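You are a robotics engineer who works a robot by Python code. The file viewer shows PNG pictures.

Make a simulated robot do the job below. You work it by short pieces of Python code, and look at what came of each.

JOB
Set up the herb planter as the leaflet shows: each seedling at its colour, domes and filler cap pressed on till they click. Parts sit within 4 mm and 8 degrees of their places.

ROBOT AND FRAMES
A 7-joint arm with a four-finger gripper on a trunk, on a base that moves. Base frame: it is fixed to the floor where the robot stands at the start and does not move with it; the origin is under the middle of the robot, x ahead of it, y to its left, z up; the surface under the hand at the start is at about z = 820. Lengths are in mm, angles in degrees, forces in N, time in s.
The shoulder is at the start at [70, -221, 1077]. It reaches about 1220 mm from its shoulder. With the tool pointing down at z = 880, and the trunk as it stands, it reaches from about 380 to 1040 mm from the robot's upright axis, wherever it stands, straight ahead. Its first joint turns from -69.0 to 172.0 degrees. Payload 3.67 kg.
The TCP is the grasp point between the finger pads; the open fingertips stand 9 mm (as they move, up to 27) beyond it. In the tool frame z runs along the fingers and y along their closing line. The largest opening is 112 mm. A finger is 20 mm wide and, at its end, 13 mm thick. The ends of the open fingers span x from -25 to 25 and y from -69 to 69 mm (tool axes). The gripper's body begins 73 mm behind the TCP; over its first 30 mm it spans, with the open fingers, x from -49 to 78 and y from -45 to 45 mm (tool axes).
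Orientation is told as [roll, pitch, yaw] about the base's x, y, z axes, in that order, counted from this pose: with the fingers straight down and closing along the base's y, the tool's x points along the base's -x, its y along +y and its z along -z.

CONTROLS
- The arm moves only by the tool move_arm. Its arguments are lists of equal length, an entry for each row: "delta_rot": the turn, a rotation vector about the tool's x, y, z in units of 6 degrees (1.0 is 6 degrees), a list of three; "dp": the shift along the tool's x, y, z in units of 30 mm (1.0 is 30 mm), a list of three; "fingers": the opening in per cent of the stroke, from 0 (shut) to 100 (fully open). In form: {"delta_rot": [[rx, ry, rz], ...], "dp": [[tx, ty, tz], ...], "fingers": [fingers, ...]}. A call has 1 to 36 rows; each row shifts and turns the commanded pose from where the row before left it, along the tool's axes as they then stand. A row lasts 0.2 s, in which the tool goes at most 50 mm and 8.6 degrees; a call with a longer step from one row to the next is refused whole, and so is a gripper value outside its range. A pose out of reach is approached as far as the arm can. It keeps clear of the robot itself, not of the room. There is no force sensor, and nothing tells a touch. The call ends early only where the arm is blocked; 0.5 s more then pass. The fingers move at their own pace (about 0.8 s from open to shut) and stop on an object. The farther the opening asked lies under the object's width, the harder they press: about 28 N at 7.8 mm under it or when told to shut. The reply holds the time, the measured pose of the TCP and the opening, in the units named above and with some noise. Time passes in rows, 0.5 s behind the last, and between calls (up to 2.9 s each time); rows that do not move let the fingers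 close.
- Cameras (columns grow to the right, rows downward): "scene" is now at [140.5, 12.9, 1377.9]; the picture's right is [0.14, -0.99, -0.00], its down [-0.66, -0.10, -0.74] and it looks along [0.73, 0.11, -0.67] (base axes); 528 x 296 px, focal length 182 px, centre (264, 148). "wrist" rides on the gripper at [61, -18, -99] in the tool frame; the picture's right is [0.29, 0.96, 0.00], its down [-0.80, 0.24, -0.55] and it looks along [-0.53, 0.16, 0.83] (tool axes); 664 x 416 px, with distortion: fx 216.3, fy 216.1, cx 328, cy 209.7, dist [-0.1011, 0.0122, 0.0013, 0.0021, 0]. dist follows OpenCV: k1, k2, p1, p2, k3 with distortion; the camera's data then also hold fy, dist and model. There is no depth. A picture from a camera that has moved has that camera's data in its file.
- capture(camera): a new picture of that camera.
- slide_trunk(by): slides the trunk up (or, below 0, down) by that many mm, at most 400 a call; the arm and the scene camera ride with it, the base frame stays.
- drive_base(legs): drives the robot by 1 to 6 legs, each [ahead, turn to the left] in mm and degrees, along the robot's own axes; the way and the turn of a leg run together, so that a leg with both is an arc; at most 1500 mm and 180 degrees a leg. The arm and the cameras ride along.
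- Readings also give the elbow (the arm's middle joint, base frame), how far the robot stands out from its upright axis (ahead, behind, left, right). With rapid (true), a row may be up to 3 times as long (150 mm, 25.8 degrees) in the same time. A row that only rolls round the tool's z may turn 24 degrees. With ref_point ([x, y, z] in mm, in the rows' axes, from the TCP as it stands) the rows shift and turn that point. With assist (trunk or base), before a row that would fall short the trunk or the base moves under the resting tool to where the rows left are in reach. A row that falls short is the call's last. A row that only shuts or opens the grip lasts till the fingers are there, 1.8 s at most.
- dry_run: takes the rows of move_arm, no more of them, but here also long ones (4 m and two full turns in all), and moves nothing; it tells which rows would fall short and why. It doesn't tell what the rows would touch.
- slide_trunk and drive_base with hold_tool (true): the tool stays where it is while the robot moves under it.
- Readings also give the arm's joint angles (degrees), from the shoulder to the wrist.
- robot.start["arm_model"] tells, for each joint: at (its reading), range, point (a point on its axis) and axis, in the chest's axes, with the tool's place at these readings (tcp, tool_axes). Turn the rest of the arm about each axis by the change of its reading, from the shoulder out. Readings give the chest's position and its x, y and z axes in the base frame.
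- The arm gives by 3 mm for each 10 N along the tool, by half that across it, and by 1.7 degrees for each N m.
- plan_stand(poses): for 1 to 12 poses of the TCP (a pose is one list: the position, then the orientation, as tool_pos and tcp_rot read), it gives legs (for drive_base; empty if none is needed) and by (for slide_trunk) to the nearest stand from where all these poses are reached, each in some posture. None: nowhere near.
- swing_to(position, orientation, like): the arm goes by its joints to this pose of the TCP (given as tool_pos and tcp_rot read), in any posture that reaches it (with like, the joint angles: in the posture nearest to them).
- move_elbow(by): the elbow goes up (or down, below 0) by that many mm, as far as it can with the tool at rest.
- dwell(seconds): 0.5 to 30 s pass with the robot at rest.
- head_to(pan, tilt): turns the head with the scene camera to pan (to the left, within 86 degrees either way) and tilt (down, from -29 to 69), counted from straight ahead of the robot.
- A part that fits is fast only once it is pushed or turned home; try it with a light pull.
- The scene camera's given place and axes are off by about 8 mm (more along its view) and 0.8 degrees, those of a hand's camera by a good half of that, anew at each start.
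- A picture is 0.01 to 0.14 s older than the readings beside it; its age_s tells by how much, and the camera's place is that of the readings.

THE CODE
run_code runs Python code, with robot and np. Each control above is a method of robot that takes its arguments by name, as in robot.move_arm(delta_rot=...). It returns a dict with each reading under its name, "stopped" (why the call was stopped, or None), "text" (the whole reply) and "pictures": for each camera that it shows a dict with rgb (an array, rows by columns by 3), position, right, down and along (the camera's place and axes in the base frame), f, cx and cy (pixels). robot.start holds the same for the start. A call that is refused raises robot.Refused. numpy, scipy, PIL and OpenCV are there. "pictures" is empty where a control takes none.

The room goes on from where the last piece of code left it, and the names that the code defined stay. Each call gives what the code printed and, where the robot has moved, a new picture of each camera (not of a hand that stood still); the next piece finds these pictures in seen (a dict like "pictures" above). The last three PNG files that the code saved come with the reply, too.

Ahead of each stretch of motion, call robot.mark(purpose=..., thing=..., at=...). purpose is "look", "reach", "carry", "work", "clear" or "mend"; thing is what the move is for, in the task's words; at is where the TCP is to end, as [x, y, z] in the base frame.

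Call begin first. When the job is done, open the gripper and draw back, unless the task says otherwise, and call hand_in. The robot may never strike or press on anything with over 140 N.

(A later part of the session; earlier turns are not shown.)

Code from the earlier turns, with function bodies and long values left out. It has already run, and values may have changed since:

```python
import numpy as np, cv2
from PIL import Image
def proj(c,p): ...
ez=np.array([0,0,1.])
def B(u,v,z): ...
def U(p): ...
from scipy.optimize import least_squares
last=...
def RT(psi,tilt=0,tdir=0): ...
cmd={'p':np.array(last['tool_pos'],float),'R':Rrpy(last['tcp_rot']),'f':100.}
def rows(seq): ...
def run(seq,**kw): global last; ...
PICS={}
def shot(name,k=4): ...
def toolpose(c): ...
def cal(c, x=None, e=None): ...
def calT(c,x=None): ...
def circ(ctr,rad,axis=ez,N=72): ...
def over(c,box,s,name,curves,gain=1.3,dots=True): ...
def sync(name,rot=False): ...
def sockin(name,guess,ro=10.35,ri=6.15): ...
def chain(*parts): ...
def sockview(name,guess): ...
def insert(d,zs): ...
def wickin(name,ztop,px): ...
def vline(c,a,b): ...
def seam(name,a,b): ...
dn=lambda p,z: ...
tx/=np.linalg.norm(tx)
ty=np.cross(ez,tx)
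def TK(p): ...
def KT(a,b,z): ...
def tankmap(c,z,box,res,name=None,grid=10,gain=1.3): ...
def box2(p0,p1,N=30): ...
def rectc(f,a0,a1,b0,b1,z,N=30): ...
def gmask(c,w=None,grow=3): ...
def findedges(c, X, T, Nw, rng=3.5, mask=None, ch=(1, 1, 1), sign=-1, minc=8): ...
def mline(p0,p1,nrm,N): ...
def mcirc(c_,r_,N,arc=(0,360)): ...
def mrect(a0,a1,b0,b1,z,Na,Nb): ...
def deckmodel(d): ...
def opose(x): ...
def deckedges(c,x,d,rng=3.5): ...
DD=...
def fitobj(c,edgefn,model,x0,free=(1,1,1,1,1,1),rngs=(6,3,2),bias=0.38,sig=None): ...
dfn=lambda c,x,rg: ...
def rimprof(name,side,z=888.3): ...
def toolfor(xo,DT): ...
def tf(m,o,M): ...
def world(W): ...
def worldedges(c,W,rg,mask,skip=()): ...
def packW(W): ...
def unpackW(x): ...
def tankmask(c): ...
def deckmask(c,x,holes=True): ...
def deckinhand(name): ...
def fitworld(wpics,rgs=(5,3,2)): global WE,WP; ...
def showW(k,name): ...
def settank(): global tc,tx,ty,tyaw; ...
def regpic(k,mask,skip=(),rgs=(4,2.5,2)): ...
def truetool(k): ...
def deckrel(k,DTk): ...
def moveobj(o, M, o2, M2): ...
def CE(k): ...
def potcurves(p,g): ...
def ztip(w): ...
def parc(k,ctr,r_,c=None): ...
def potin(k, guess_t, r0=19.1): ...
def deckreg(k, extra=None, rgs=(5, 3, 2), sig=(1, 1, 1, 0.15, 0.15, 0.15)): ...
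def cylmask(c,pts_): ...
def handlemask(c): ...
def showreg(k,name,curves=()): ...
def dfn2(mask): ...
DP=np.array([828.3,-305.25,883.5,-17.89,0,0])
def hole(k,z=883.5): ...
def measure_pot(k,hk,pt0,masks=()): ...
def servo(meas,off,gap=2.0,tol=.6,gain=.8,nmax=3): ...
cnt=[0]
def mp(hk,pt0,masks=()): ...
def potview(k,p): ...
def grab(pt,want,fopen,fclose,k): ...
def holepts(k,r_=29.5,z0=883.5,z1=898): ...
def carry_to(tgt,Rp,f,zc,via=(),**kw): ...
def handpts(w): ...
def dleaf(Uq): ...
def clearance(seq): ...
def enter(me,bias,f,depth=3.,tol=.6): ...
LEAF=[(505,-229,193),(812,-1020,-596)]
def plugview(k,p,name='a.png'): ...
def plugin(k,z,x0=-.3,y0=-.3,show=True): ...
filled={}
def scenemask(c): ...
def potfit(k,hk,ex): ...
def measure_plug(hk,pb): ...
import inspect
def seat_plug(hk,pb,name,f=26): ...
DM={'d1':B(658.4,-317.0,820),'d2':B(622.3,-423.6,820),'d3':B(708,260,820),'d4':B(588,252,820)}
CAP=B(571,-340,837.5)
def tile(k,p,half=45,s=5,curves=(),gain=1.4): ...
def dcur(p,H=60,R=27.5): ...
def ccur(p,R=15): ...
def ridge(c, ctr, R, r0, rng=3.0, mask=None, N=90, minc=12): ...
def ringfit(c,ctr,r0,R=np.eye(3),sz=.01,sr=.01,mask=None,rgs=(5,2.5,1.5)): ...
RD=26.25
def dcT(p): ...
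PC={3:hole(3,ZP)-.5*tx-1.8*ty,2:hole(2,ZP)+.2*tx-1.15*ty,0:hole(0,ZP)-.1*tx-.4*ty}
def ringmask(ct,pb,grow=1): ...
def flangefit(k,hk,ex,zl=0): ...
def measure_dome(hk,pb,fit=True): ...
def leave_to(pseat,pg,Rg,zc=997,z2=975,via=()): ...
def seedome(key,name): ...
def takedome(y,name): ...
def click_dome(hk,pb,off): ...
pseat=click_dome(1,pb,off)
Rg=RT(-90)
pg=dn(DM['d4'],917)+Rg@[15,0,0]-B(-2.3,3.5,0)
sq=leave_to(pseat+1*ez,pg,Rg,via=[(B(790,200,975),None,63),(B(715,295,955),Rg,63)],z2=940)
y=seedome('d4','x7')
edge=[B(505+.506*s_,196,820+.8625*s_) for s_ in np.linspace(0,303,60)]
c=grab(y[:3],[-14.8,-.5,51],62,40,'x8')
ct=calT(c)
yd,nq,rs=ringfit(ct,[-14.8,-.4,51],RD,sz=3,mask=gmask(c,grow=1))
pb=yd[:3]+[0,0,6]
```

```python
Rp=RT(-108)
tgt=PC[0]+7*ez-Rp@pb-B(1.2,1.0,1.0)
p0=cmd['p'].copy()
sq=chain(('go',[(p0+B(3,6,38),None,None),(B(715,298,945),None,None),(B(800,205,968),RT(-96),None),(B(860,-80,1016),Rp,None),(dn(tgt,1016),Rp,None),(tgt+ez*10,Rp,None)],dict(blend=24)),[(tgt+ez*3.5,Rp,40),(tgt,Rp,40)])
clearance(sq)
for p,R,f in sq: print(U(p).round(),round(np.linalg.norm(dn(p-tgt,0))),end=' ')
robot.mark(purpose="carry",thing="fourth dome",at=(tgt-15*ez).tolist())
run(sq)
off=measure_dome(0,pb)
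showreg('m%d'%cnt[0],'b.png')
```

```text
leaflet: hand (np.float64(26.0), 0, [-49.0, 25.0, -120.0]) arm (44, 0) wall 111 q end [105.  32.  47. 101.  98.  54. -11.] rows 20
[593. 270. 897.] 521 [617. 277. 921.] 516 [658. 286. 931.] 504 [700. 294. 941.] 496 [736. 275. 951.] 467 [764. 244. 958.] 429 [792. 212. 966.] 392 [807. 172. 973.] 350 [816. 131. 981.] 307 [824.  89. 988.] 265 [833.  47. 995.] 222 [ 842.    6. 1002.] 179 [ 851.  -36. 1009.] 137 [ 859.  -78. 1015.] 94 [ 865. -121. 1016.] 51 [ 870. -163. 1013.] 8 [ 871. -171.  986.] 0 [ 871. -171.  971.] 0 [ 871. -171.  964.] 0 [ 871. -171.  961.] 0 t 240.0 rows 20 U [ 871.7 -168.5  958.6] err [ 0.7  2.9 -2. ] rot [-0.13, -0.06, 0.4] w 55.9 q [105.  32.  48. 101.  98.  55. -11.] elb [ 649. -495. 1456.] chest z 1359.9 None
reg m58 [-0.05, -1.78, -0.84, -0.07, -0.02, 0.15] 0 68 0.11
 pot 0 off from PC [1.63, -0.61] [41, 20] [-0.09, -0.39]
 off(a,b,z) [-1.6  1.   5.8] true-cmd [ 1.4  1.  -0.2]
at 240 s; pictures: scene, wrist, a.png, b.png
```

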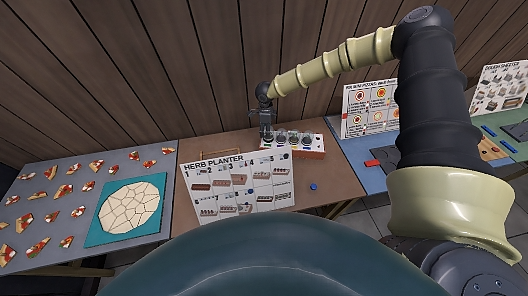

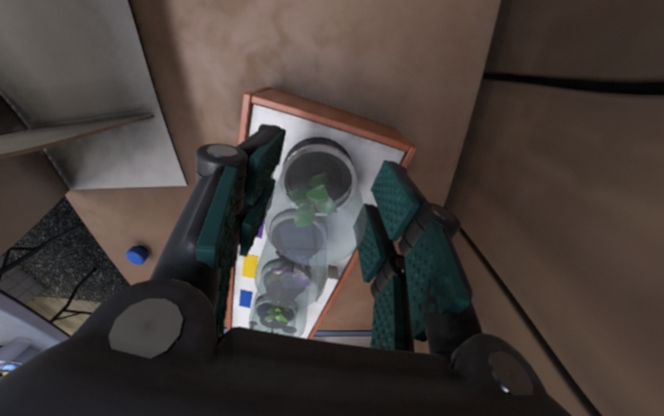

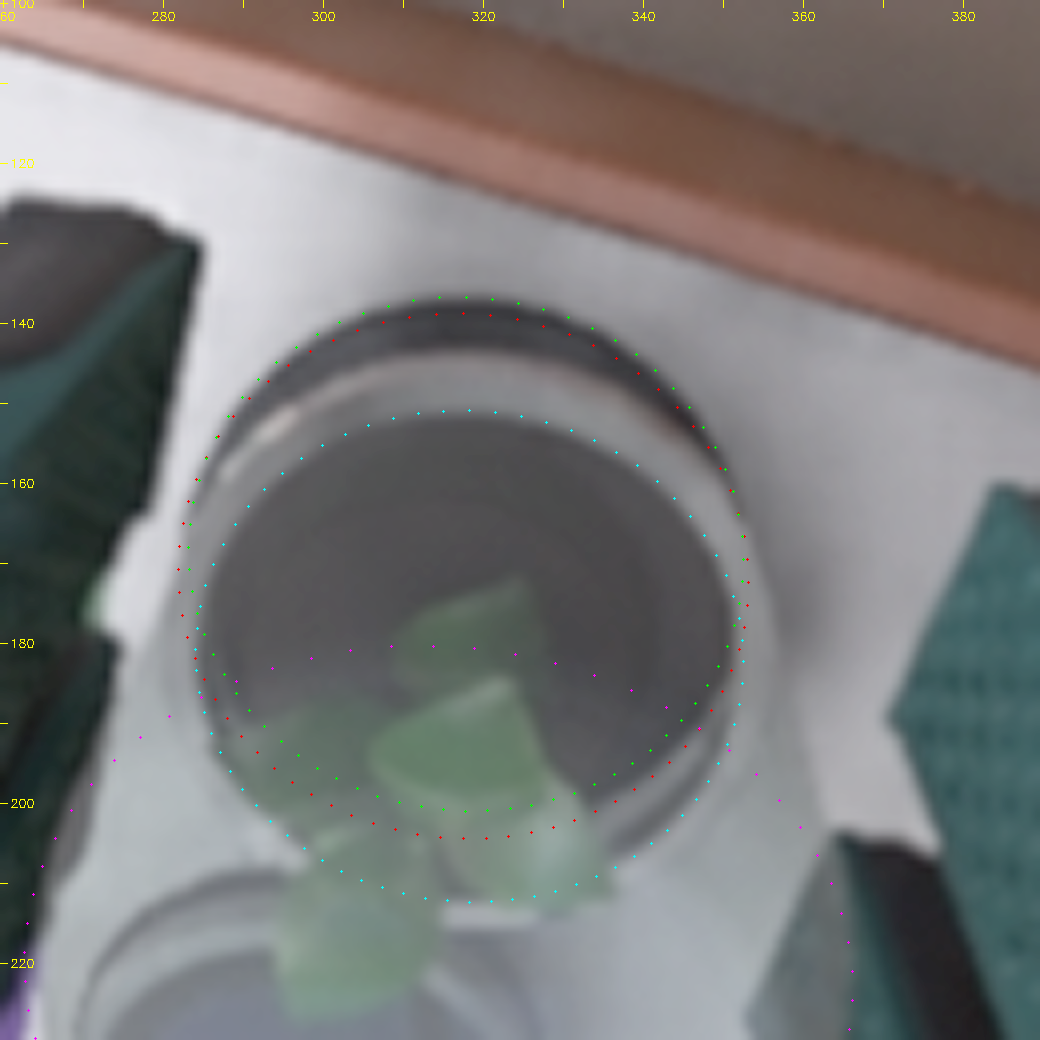

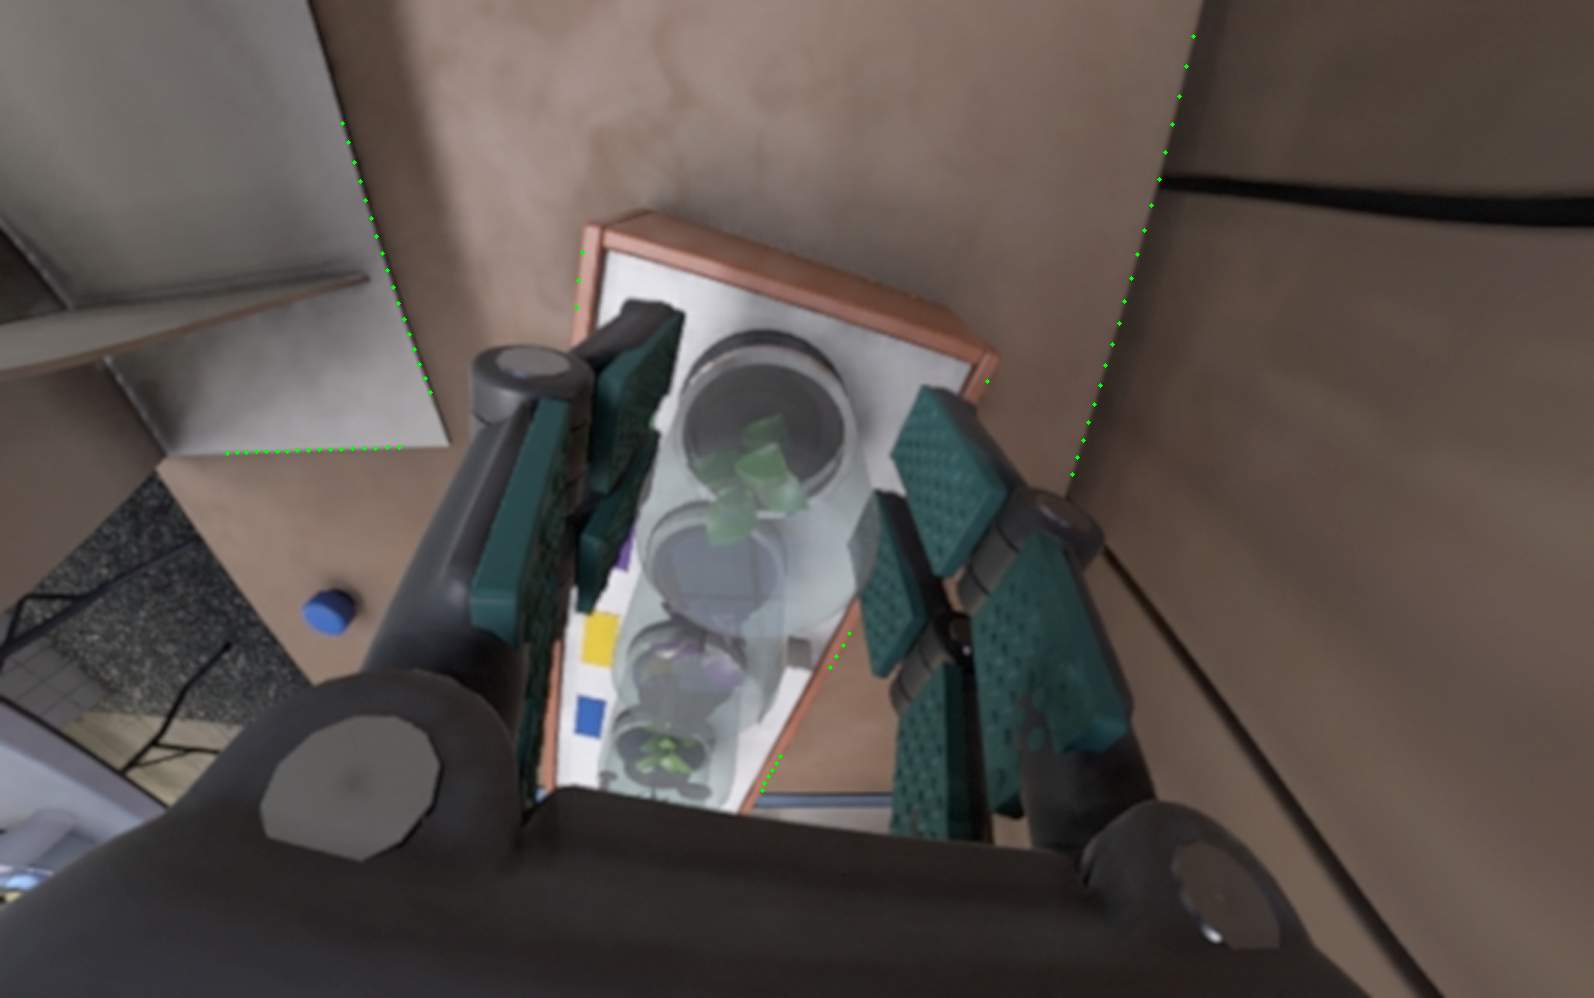

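```python
_=flangefit('m54',0,np.zeros((416,664),bool))
PC[0]=PC[0]+1.5*tx-.6*ty
p0=cmd['p'].copy();d=-(off[0]*tx+off[1]*ty)*.65;h=off[2]-2.2
run([(p0+d*.7-ez*h*.5,cmd['R'],40),(p0+d-ez*h,cmd['R'],40)])
off=measure_dome(0,pb)
```

```text
pot 0 off from PC [0.99, -0.38] [0, 120] [None, -0.25]
t 240.8 rows 2 U [ 871.1 -168.2  955.8] err [ 0.9  2.2 -1.2] rot [-0.13, -0.06, 0.4] w 55.9 q [105.  32.  48. 101.  98.  55. -11.] elb [ 651. -493. 1453.] chest z 1359.9 None
reg m59 [-0.45, -0.09, -0.05, -0.05, 0.01, 0.18] 0 67 0.1
 pot 0 off from PC [0.11, 0.09] [38, 2] [-0.03, -0.76]
 off(a,b,z) [-2.1 -0.6  2.8] true-cmd [0.9 1.  0.4]
at 241 s; pictures: scene, wrist, a.png
```

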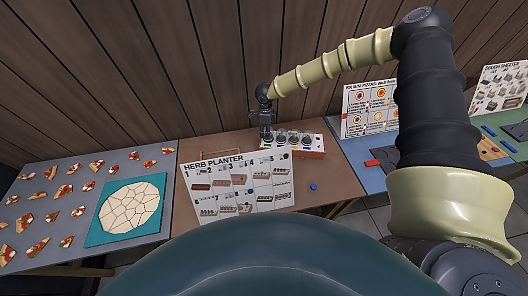

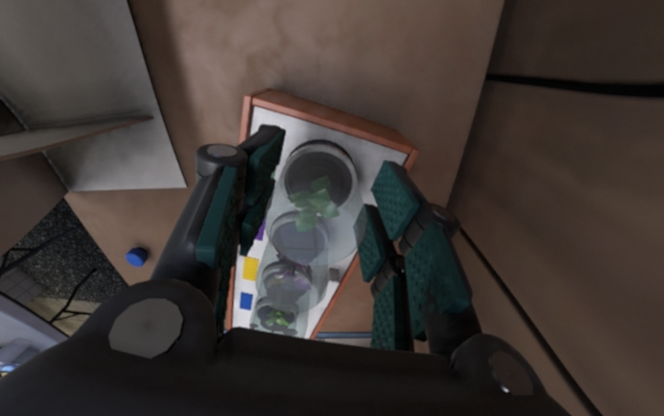

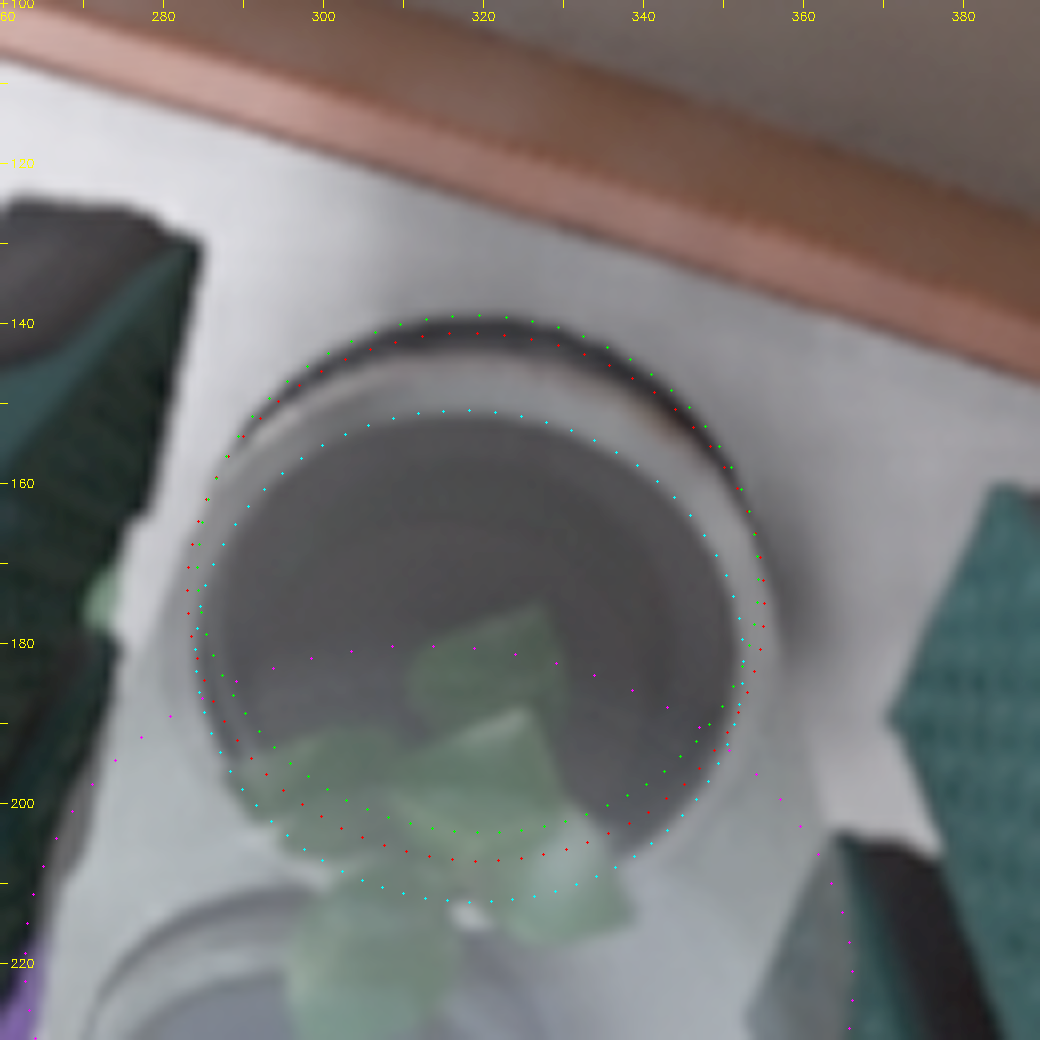

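```python
src=inspect.getsource(click_dome).replace("d=-(off[0]*tx+off[1]*ty)*.65","d=-dn(off,0)*.6");exec(src)
p0=cmd['p'].copy();d=-dn(off,0)*.75;print(d@tx,d@ty)
run([(p0+d-ez*.6,cmd['R'],40)])
off=measure_dome(0,pb)
```

```text
1.590483176677857 0.41869429791390383
t 241.3 rows 1 U [ 871.7 -168.5  957. ] err [1.6 3.5 0.6] rot [-0.03, -0.1, 0.4] w 55.9 q [105.  32.  48. 101.  98.  55. -11.] elb [ 650. -499. 1452.] chest z 1359.9 None
reg m60 [0.22, -0.41, 1.61, -0.06, -0.03, 0.1] 0 67 0.09
 pot 0 off from PC [0.09, 0.12] [41, 2] [0.0, -1.08]
 off(a,b,z) [-1.3 -0.2  1.9] true-cmd [1.1 1.7 0.1]
at 241 s; pictures: scene, wrist, a.png
```

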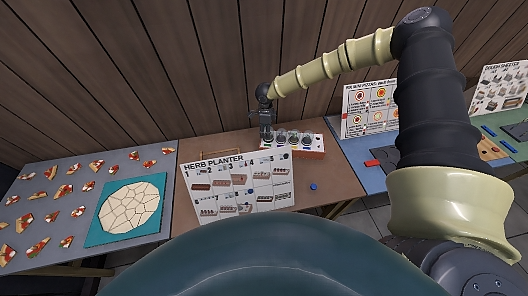

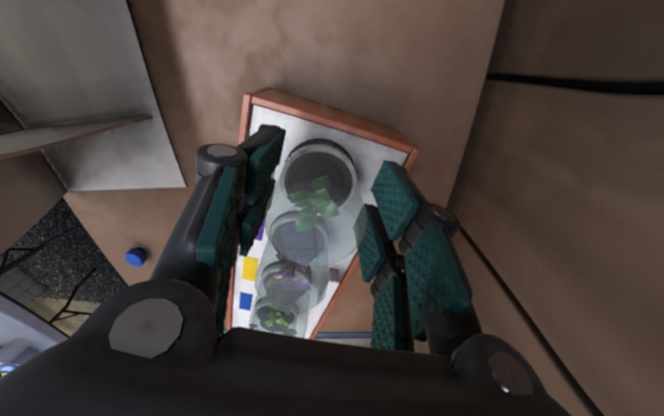

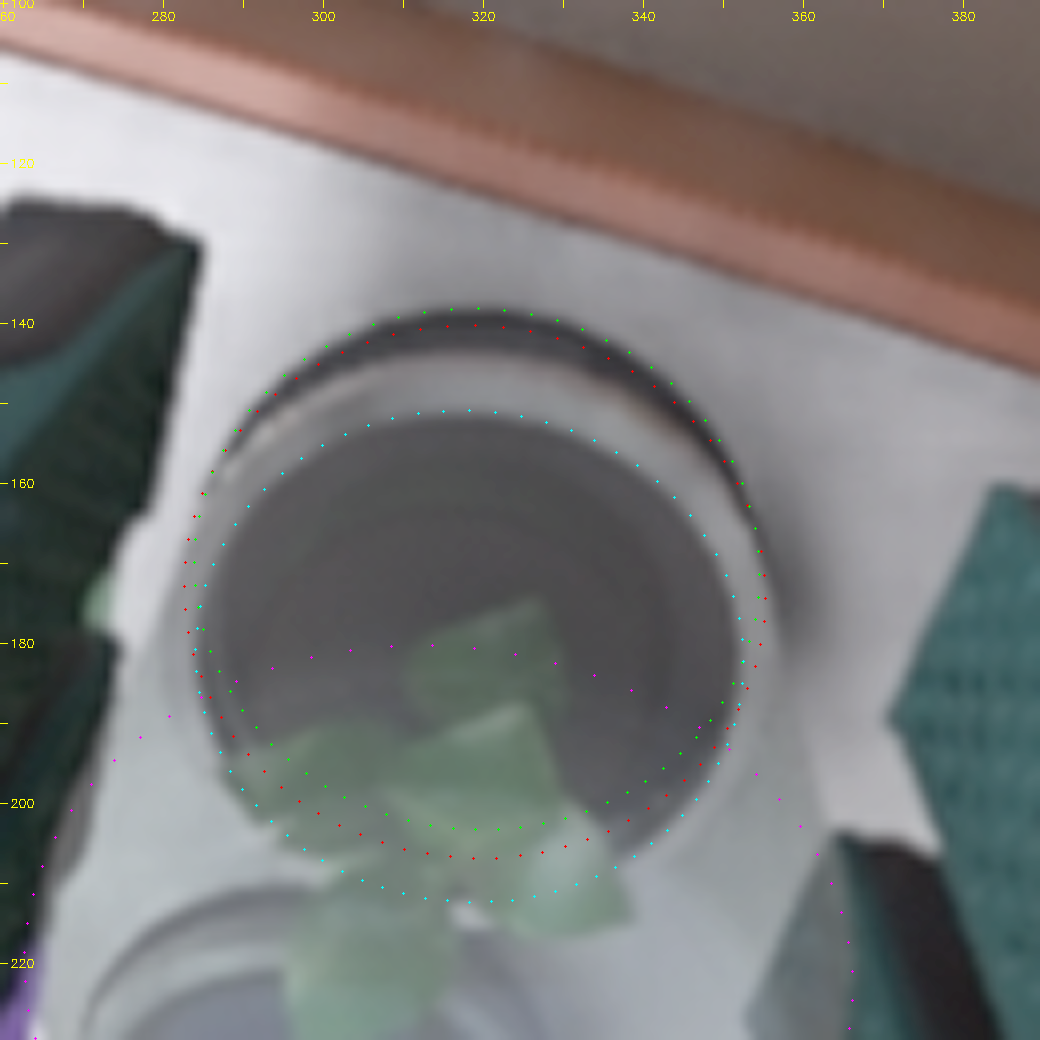

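```python
src=src.replace("run([(p0+d-ez*h*.4,cmd['R'],40),(p0+d-ez*h*.8,cmd['R'],40)","run([(p0+d-ez*h*.15,cmd['R'],40),(p0+d-ez*h*.65,cmd['R'],40)").replace("(270,110,380,240)","(265,125,375,255)");exec(src)
pseat=click_dome(0,pb,off)
```

```text
t 242.3 rows 3 U [ 871.1 -169.8  950.5] err [ 1.   3.1 -0. ] rot [-0.03, -0.1, 0.4] w 55.9 q [104.  32.  48. 100.  97.  54. -11.] elb [ 650. -497. 1450.] chest z 1359.9 None
reg m61 [1.1, -1.51, 0.07, -0.04, -0.08, 0.08] 0 65 0.09
 off(a,b,z) [ 0.6 -0.1 -3.6] true-cmd [0.7 0.8 0.5]
t 243.2 rows 4 U [ 871.  -170.1  946.1] err [0.9 2.8 7.5] rot [-0.44, -0.07, 0.5] w 55.9 q [104.  32.  48. 100.  97.  54. -11.] elb [ 653. -490. 1446.] chest z 1359.8 None
reg m62 [-0.15, -0.53, 1.36, -0.01, -0.04, 0.08] 0 65 0.09
 off(a,b,z) [ 0.3  0.1 -7.6] true-cmd [0.9 1.3 8.3]
t 244.2 rows 3 U [ 870.7 -168.   950.5] err [0.6 4.8 0. ] rot [0.25, -0.19, 0.1] w 55.9 q [104.  32.  48. 100.  97.  54. -11.] elb [ 647. -494. 1451.] chest z 1359.8 None
reg m63 [-0.3, -1.51, -0.2, -0.05, -0.02, 0.08] 0 67 0.09
 off(a,b,z) [-0.2 -0.4 -3.5] true-cmd [0.6 1.4 0.7]
at 244 s; pictures: scene, wrist, a.png, b.png
```

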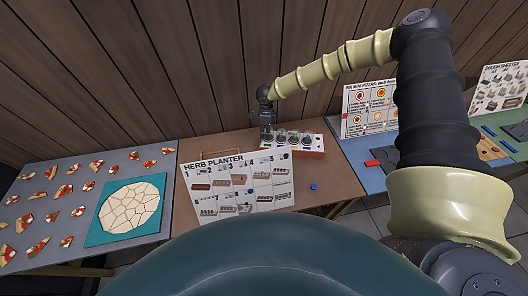

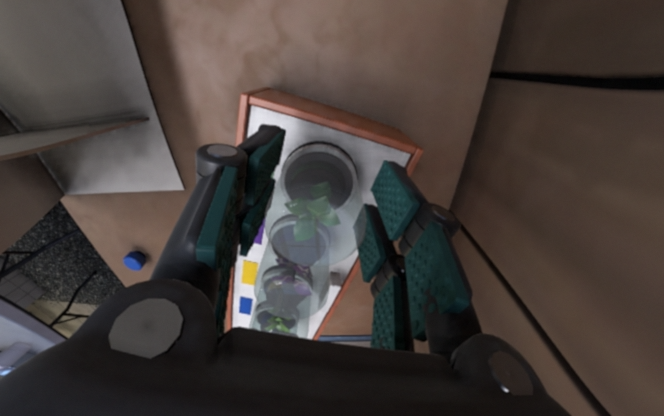

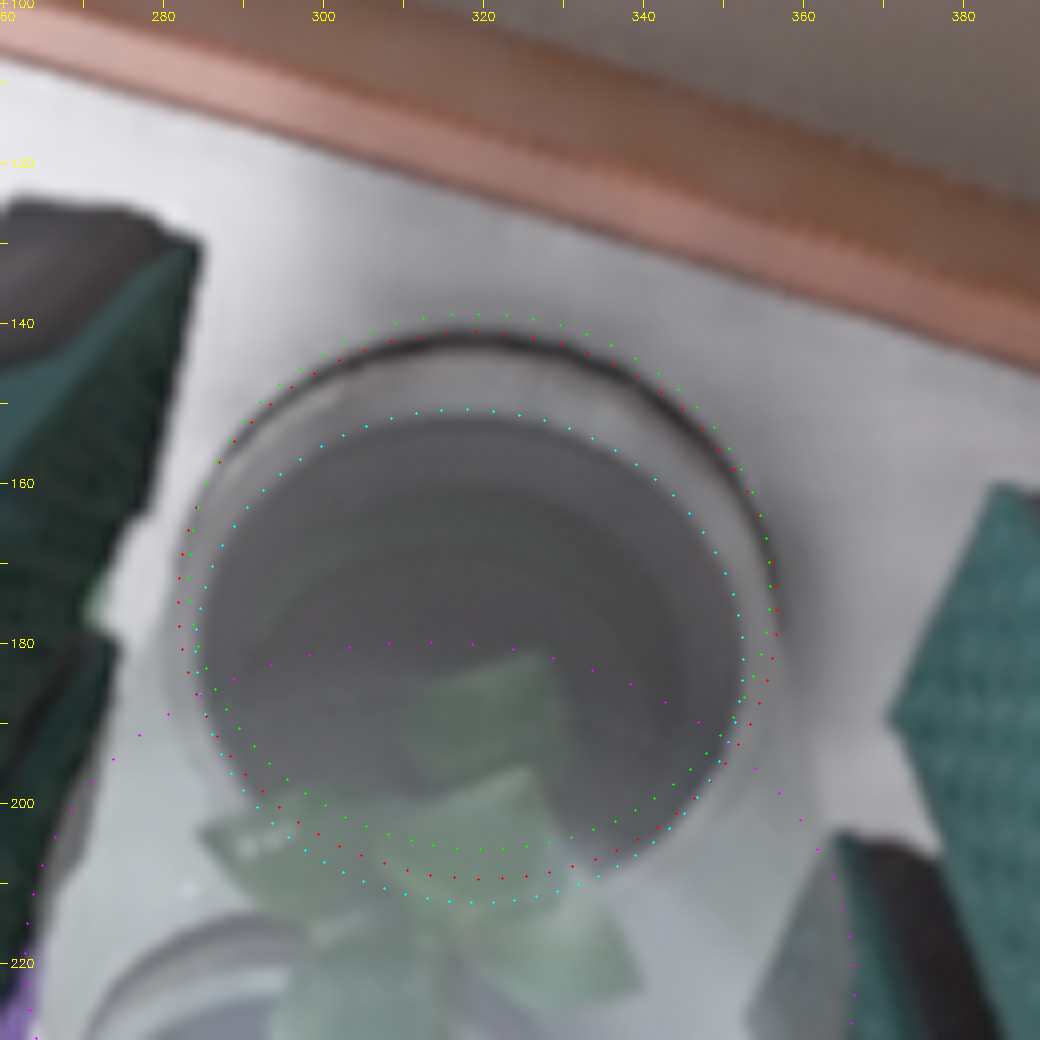

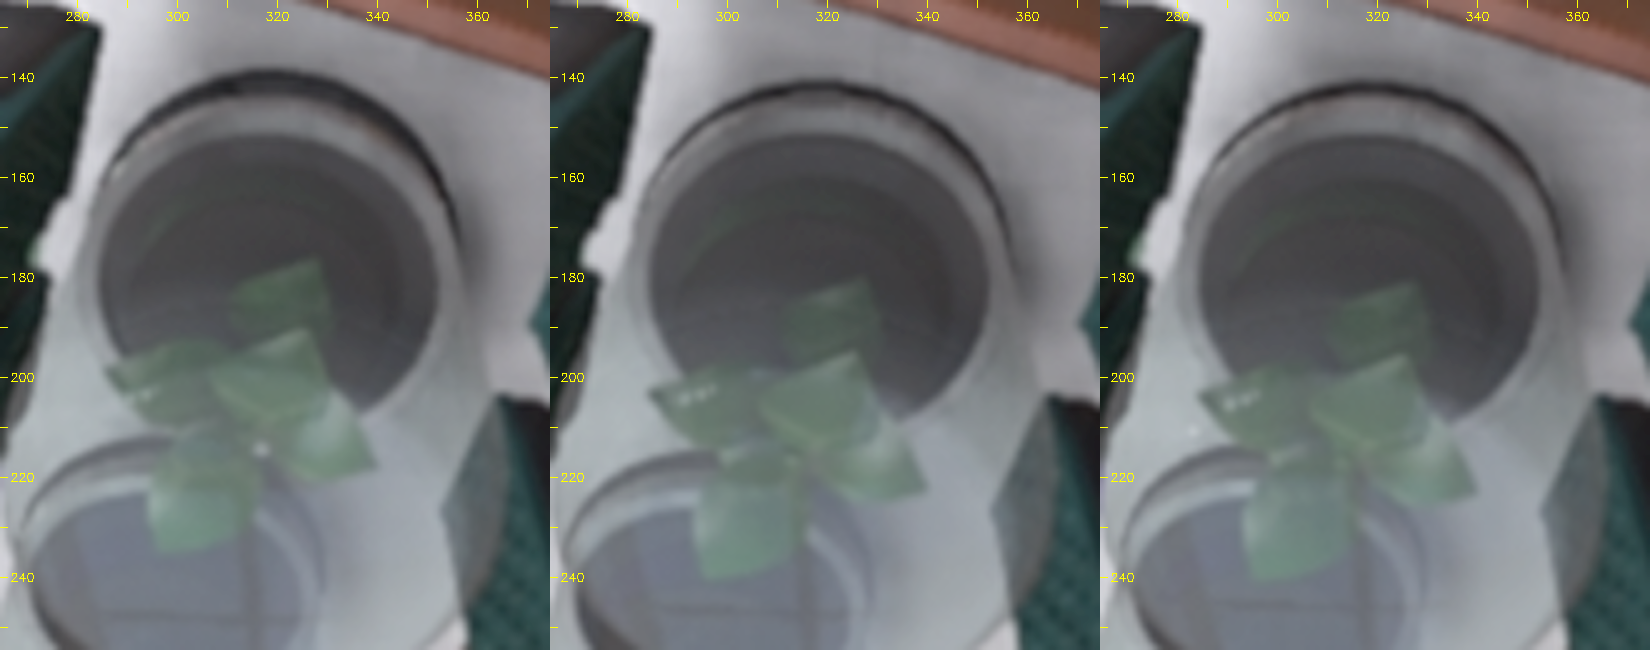

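```python
filled[0]=(28,953)
def bluesil(c,p,half=40,S=6):
    q=proj(c,p[None])[0].round().astype(int);x0=max(q[0]-half,0);y0=max(q[1]-half,0)
    im=c['rgb'][y0:q[1]+half,x0:q[0]+half].astype(np.float32);im=cv2.resize(im,None,fx=S,fy=S,interpolation=cv2.INTER_CUBIC)
    s=(im[...,2]-im[...,0])/(im[...,2]+im[...,0]+10);m=(s>.06).astype(np.uint8)
    n_,lab=cv2.connectedComponents(m);m=lab==lab[(q[1]-y0)*S,(q[0]-x0)*S]
    yy,xx=np.nonzero(m);return cv2.convexHull(np.c_[(xx+.5)/S-.5+x0,(yy+.5)/S-.5+y0].astype(np.float32))[:,0]
ks=['f3','r1','s2','s1','x1','x2','x3','m50','m52','m56']
DIR=np.c_[np.cos(np.linspace(0,2*np.pi,36,endpoint=False)),np.sin(np.linspace(0,2*np.pi,36,endpoint=False))]
SUP={k:(bluesil(CE(k),CAP-4*ez)@DIR.T).max(0) for k in ks}
def capP(p,R,zt,zb,fl): return np.vstack([circ(dn(p,zt),R-fl),circ(dn(p,zt-fl*.3),R-fl*.3),circ(dn(p,zt-fl),R),circ(dn(p,zb),R)])
def f(x):
    o=[]
    for i,k in enumerate(ks):
        p=B(x[0]+x[7+2*i],x[1]+x[8+2*i],0);o.append(((proj(CE(k),capP(p,*x[2:6]))@DIR.T).max(0)+x[6]-SUP[k])/.3)
    return np.r_[np.concatenate(o),x[7:]/1.2,x[6]/.3]
o=least_squares(f,np.r_[571,-341,15,839,826,2,0,np.zeros(2*len(ks))],loss='soft_l1');xc=o.x
print(xc[:7].round(2).tolist(),xc[7:].round(1),np.median(np.abs(o.fun))*.3)
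ims=[]
for i,k in enumerate(ks):
    if k in('f3','s2','x2','x3','m52','m56'):
        p=B(xc[0]+xc[7+2*i],xc[1]+xc[8+2*i],0)
        ims.append(tile(k,dn(p,830),32,7,[circ(dn(p,xc[3]-xc[5]),xc[2]),circ(dn(p,xc[4]),xc[2]),circ(dn(p,820),11.2)],1.8))
Image.fromarray(np.vstack([np.hstack(ims[:3]),np.hstack(ims[3:])])).save('b.png')
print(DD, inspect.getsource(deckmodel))
```

```text
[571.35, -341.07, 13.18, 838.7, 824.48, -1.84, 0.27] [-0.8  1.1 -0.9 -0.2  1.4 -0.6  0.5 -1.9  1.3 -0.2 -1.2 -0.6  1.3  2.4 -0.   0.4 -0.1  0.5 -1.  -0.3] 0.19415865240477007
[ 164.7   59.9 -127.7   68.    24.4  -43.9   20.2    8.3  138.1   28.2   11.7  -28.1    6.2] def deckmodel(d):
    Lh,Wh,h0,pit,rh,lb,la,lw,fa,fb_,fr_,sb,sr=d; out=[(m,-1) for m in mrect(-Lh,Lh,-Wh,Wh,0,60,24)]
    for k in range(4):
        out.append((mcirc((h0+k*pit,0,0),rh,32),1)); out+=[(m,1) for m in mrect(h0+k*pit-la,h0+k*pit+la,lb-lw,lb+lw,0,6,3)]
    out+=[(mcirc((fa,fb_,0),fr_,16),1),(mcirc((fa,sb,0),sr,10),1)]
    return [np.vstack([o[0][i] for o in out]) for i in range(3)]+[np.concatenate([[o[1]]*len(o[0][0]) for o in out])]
at 244 s; pictures: b.png
```

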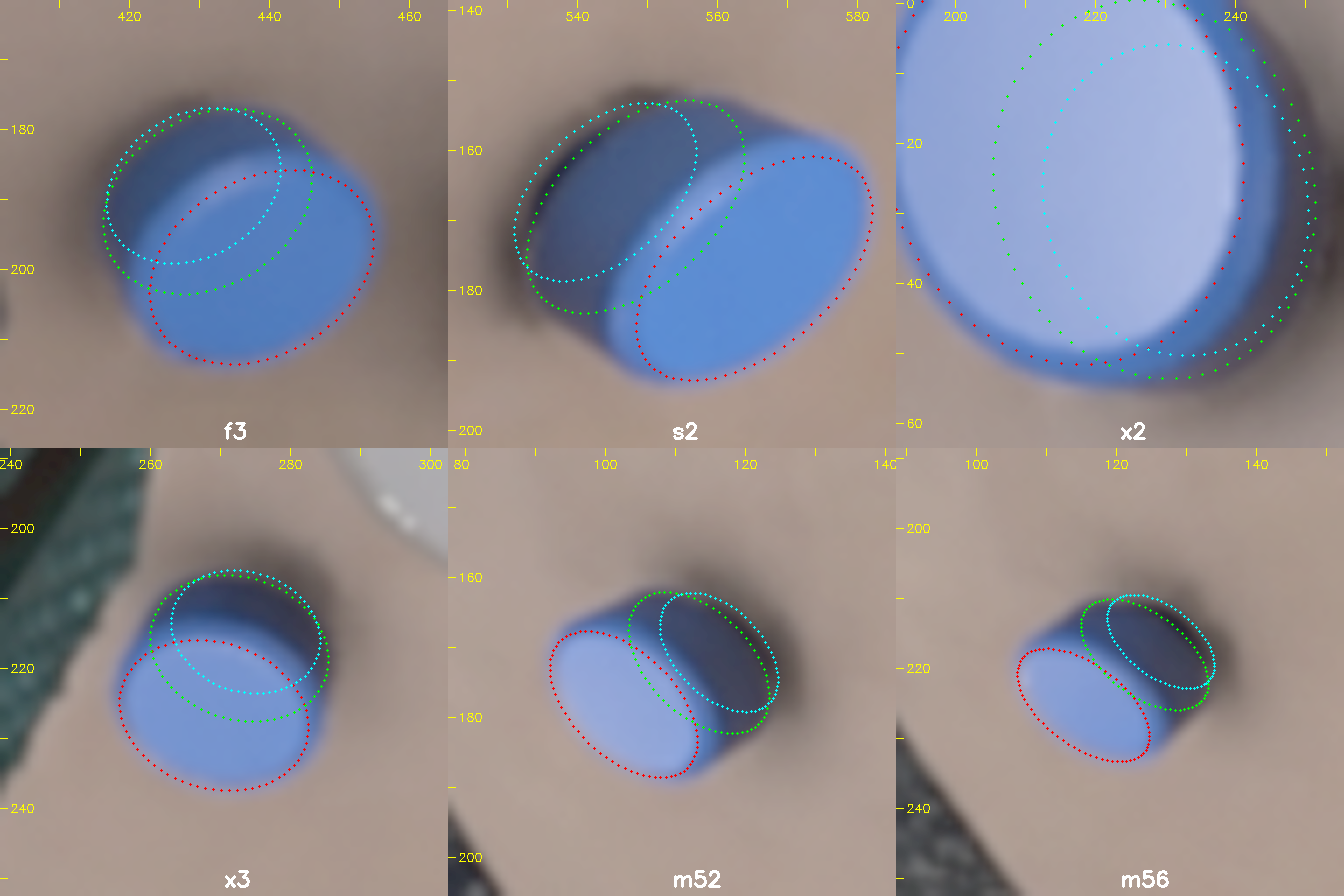

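```python
def f2(x):
    x=x.copy();x[5]=2.0;x[6]=0.2
    o=[]
    for i,k in enumerate(ks):
        if k in('x2','m50','m52','m56'): continue
        p=B(x[0]+x[7+2*i],x[1]+x[8+2*i],0);o.append(((proj(CE(k),capP(p,*x[2:6]))@DIR.T).max(0)+x[6]-SUP[k])/.3)
    return np.r_[np.concatenate(o),x[7:]/1.2]
o=least_squares(f2,np.r_[571,-341,15,839,826,2,0,np.zeros(2*len(ks))],loss='soft_l1');xc=o.x
print(xc[:7].round(2).tolist(),xc[7:].round(1),np.median(np.abs(o.fun))*.3)
ims=[]
for k in('s2','s1','x4','x3','m48','c4'):
    i=ks.index(k) if k in ks else None
    p=B(xc[0]+(xc[7+2*i] if i is not None else 0),xc[1]+(xc[8+2*i] if i is not None else 0),0)
    ims.append(tile(k,dn(p,830),32,7,[circ(dn(p,xc[3]-2),xc[2],N=24),circ(dn(p,xc[4]),xc[2],N=24),circ(dn(p,820),11.,N=24)],2.4))
Image.fromarray(np.vstack([np.hstack(ims[:3]),np.hstack(ims[3:])])).save('b.png')
for k in('W0','W1'): print(k,PICS[k]['rgb'].shape)
```

```text
[571.77, -340.9, 14.76, 840.25, 826.2, -1.87, -17.88] [-0.8  1.4 -1.1 -0.9  1.2 -0.2  0.2 -1.6  0.1  0.   0.  -0.   0.3  1.9  0.   0.   0.   0.   0.   0. ] 0.3057914813451532
W0 (416, 664, 3)
W1 (416, 664, 3)
at 244 s; pictures: b.png
```

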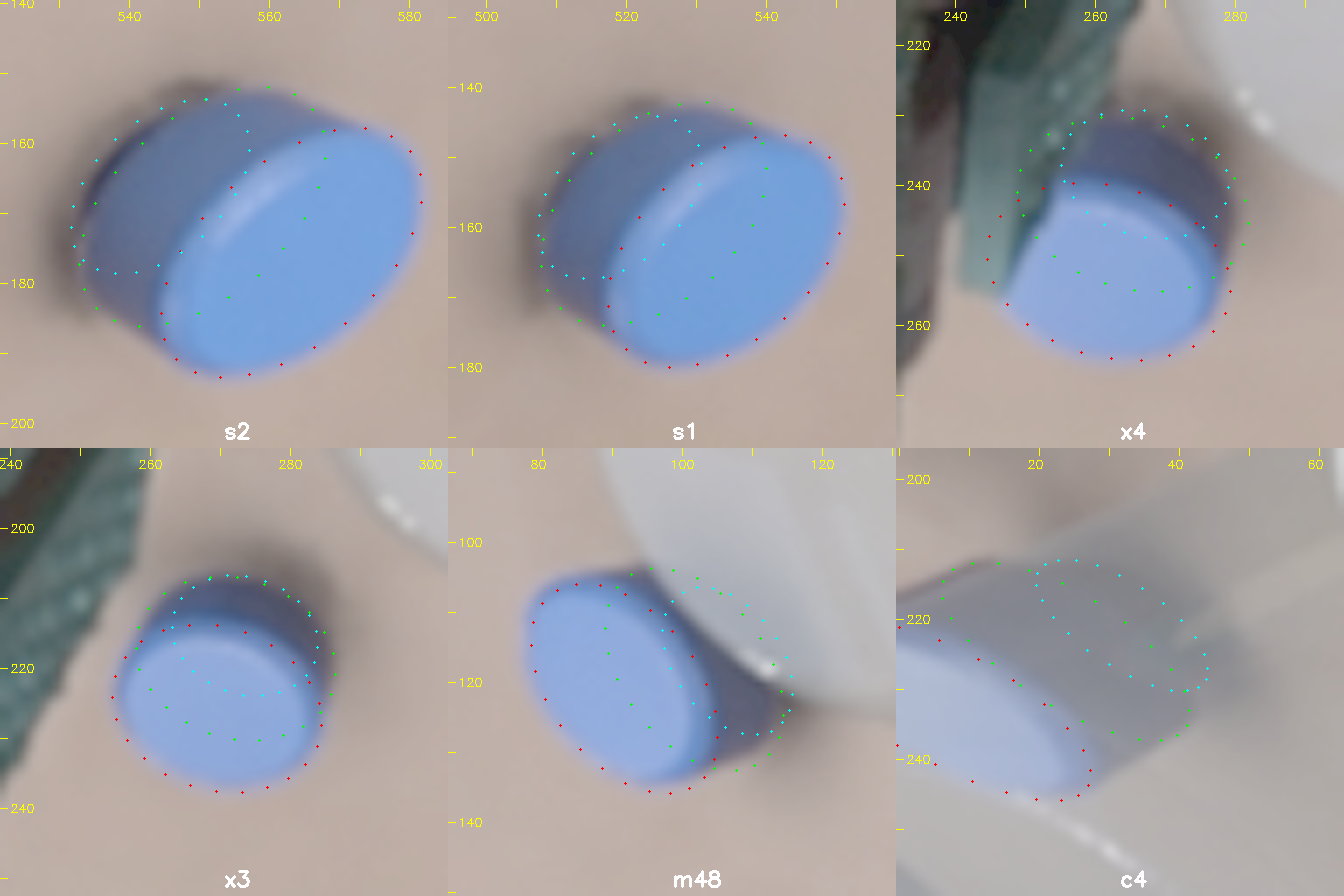

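```python
CAP=B(571.7,-340.9,840.3);RC=14.9
o_,M_=opose(DP);FH=dn(o_+M_@np.array([DD[8],DD[9],0]),883.5);print('filler',U(FH),TK(FH))
pg=dn(CAP,880)
for ps in(-90,-108,-120):
    Rg=RT(ps)
    a=[(pseat+1*ez,cmd['R'],40),(pseat-1*ez,cmd['R'],40)]
    sq=chain(a,[(pseat-1*ez,cmd['R'],60)],('go',[(dn(pseat,1000),None,60),(B(730,-345,985),Rg,45),(dn(pg,925),Rg,38),(pg,Rg,38)],dict(blend=22)))
    print(ps,end=' ');clearance(sq+[(dn(pg,857),Rg,38)])
for p,R,f in sq: print(U(p).round(),round(f),end=' ')
print(robot.dry_run(**rows(sq+[(dn(pg,857),Rg,38)]))['text'][:200])
for ps in(-70,-80,-90,-100,-108):
    for w in(28,38):
        H=handpts(w)@RT(ps).T+dn(FH,915);m=H[:,2]<956
        print(ps,w,'dome gap',(np.linalg.norm((H[m]-PC[3])[:,:2],axis=1).min()-27.8).round(1),end=' | ')
    print()
```

```text
filler [ 812.7 -445.3  883.5] [137.4  28.5 883.5]
-90 leaflet: hand (np.float64(32.0), 16, [80.0, 3.0, -80.0]) arm (83, 16) wall 102 q end [104.  62.  30. 132.  58.  52. -12.] rows 17
-108 leaflet: hand (np.float64(26.0), 12, [80.0, -38.0, -80.0]) arm (83, 16) wall 102 q end [104.  61.  29. 132.  58.  51.   7.] rows 17
-120 leaflet: hand (np.float64(24.0), 16, [80.0, -38.0, -90.0]) arm (83, 16) wall 102 q end [105.  61.  29. 132.  58.  51.  19.] rows 17
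[ 870. -173.  947.] 40 [ 870. -173.  945.] 40 [ 870. -173.  945.] 60 [ 870. -173.  964.] 60 [ 863. -181.  997.] 59 [ 837. -213.  996.] 56 [ 811. -245.  994.] 54 [ 785. -278.  991.] 51 [ 759. -310.  988.] 48 [ 730. -340.  984.] 45 [ 692. -344.  970.] 43 [ 653. -343.  956.] 42 [ 614. -342.  941.] 40 [ 577. -341.  923.] 38 [ 572. -341.  895.] 38 [ 572. -341.  880.] 38 every row is in reach
-70 28 dome gap 13.0 | -70 38 dome gap 13.6 | 
-80 28 dome gap 16.8 | -80 38 dome gap 18.7 | 
-90 28 dome gap 14.6 | -90 38 dome gap 15.8 | 
-100 28 dome gap 11.5 | -100 38 dome gap 11.3 | 
-108 28 dome gap 7.8 | -108 38 dome gap 7.7 |
at 244 s; pictures: scene, wrist
```

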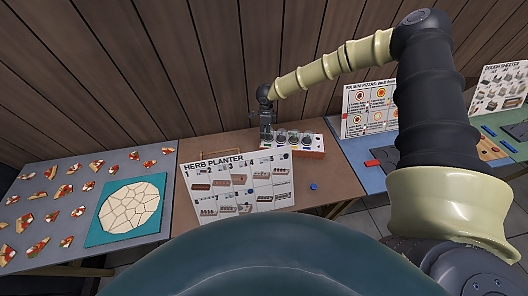

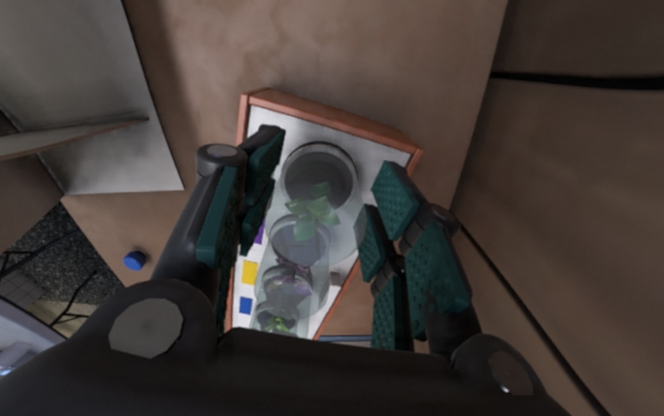

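```python
Rg=RT(-85)
a=[(pseat+1*ez,cmd['R'],40),(pseat-1*ez,cmd['R'],40)]
sq=chain(a,[(pseat-1*ez,cmd['R'],61)],('go',[(dn(pseat,1002),None,61),(B(730,-348,985),Rg,45),(dn(pg,925),Rg,38),(pg,Rg,38)],dict(blend=22)))
clearance(sq+[(dn(pg,857),Rg,38)])
robot.mark(purpose="work",thing="set the dome and pot back down",at=pseat.tolist())
run(sq[:2])
robot.mark(purpose="clear",thing="fourth dome",at=dn(pseat,1000).tolist())
run(sq[2:5])
robot.mark(purpose="reach",thing="filler cap",at=dn(pg,857).tolist())
run(sq[5:])
c=shot('z1');ct=calT(c);tp,Rt=toolpose(c);g=Rt.T@(CAP-tp);print(g)
def capT(p,R=RC): return [circ(p,R-2),circ(p+[0,0,2],R),circ(p+[0,0,14],R)]
over(ct,(270,120,380,220),10,'a.png',capT(g),1.6);
```

```text
leaflet: hand (np.float64(32.0), 16, [80.0, 3.0, -80.0]) arm (83, 16) wall 101 q end [104.  62.  30. 132.  58.  52. -17.] rows 17
t 244.8 rows 2 U [ 870.6 -169.2  945.9] err [0.6 3.6 0.4] rot [0.16, -0.16, 0.1] w 55.9 q [104.  32.  48. 100.  97.  54. -11.] elb [ 649. -492. 1446.] chest z 1359.9 None
t 246.7 rows 3 U [ 863.9 -177.4  999.6] err [-0.2  2.7  0.9] rot [0.32, 0.01, 0.2] w 67.7 q [108.  34.  48. 103. 100.  57. -13.] elb [ 629. -513. 1476.] chest z 1359.6 None
t 249.4 rows 11 U [ 574.  -341.   880.5] err [ 2.3 -0.1  0.5] rot [0.19, 0.12, 0.4] w 42.6 q [108.  63.  29. 134.  62.  53. -19.] elb [ 455. -696. 1403.] chest z 1353.9 None
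[ 0.4 -0.1 39.6]
at 249 s; pictures: scene, wrist, a.png
```

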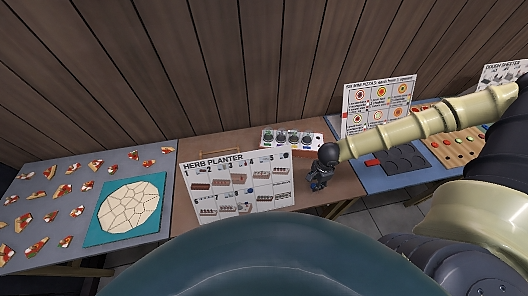

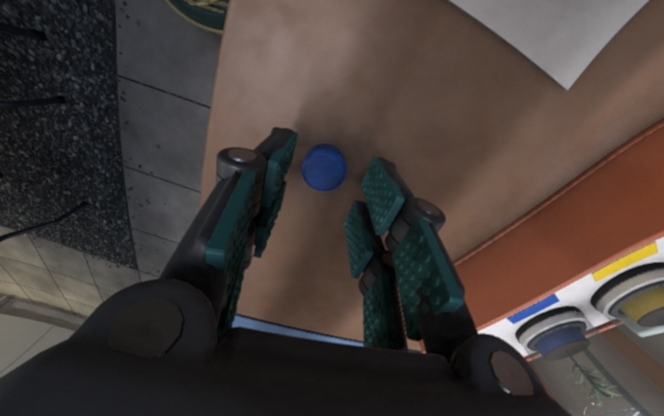

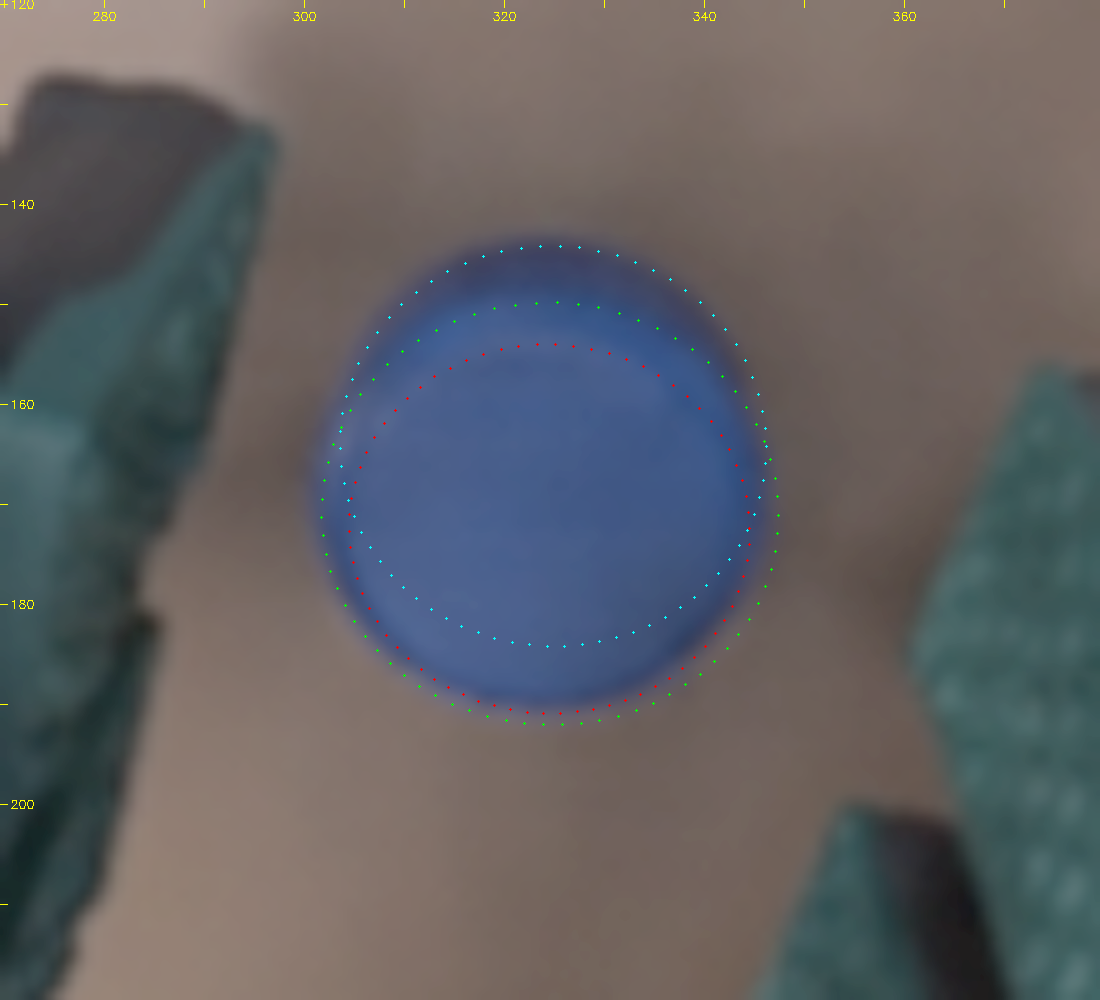

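```python
def capfit(k,g,sz=.01,sr=.3,use=None):
    ct=calT(PICS[k]);S_=(bluesil(ct,np.array(g)+[0,0,3],45)@DIR.T).max(0);use=np.ones(36,bool) if use is None else use
    def P_(p,R): return np.vstack([circ(p,R-2),circ(p+[0,0,.6],R-.6),circ(p+[0,0,2],R),circ(p+[0,0,14],R)])
    o=least_squares(lambda x:np.r_[(((proj(ct,P_(x[:3],x[3]))@DIR.T).max(0)+.2-S_)/.3)[use],(x[2]-g[2])/sz,(x[3]-RC)/sr],np.r_[g,RC],loss='soft_l1')
    print('cap',o.x.round(2).tolist(),(np.median(np.abs(o.fun))*.3).round(2));return o.x
xx=capfit('z1',[1,-.5,39.9])
c=grab(xx[:3],[-.6,-.4,17.3],35,16,'z2')
g2=np.array([-.6,-.4,last['tool_pos'][2]-840.3]);print(g2)
ct=calT(c);over(ct,(270,130,380,230),10,'a.png',capT(np.array([-.6,-.4,17.3])),1.6);
```

```text
cap [0.67, -0.84, 39.9, 14.81] 0.17
t 251.0 rows 5 U [ 571.1 -336.4  855.5] err [-0.   3.3 -1.9] rot [0.22, -0.18, 0.4] w 27.9 q [103.  62.  31. 132.  58.  52. -17.] elb [ 462. -690. 1388.] chest z 1357.0 None
[-0.6 -0.4 15.2]
at 251 s; pictures: scene, wrist, a.png
```

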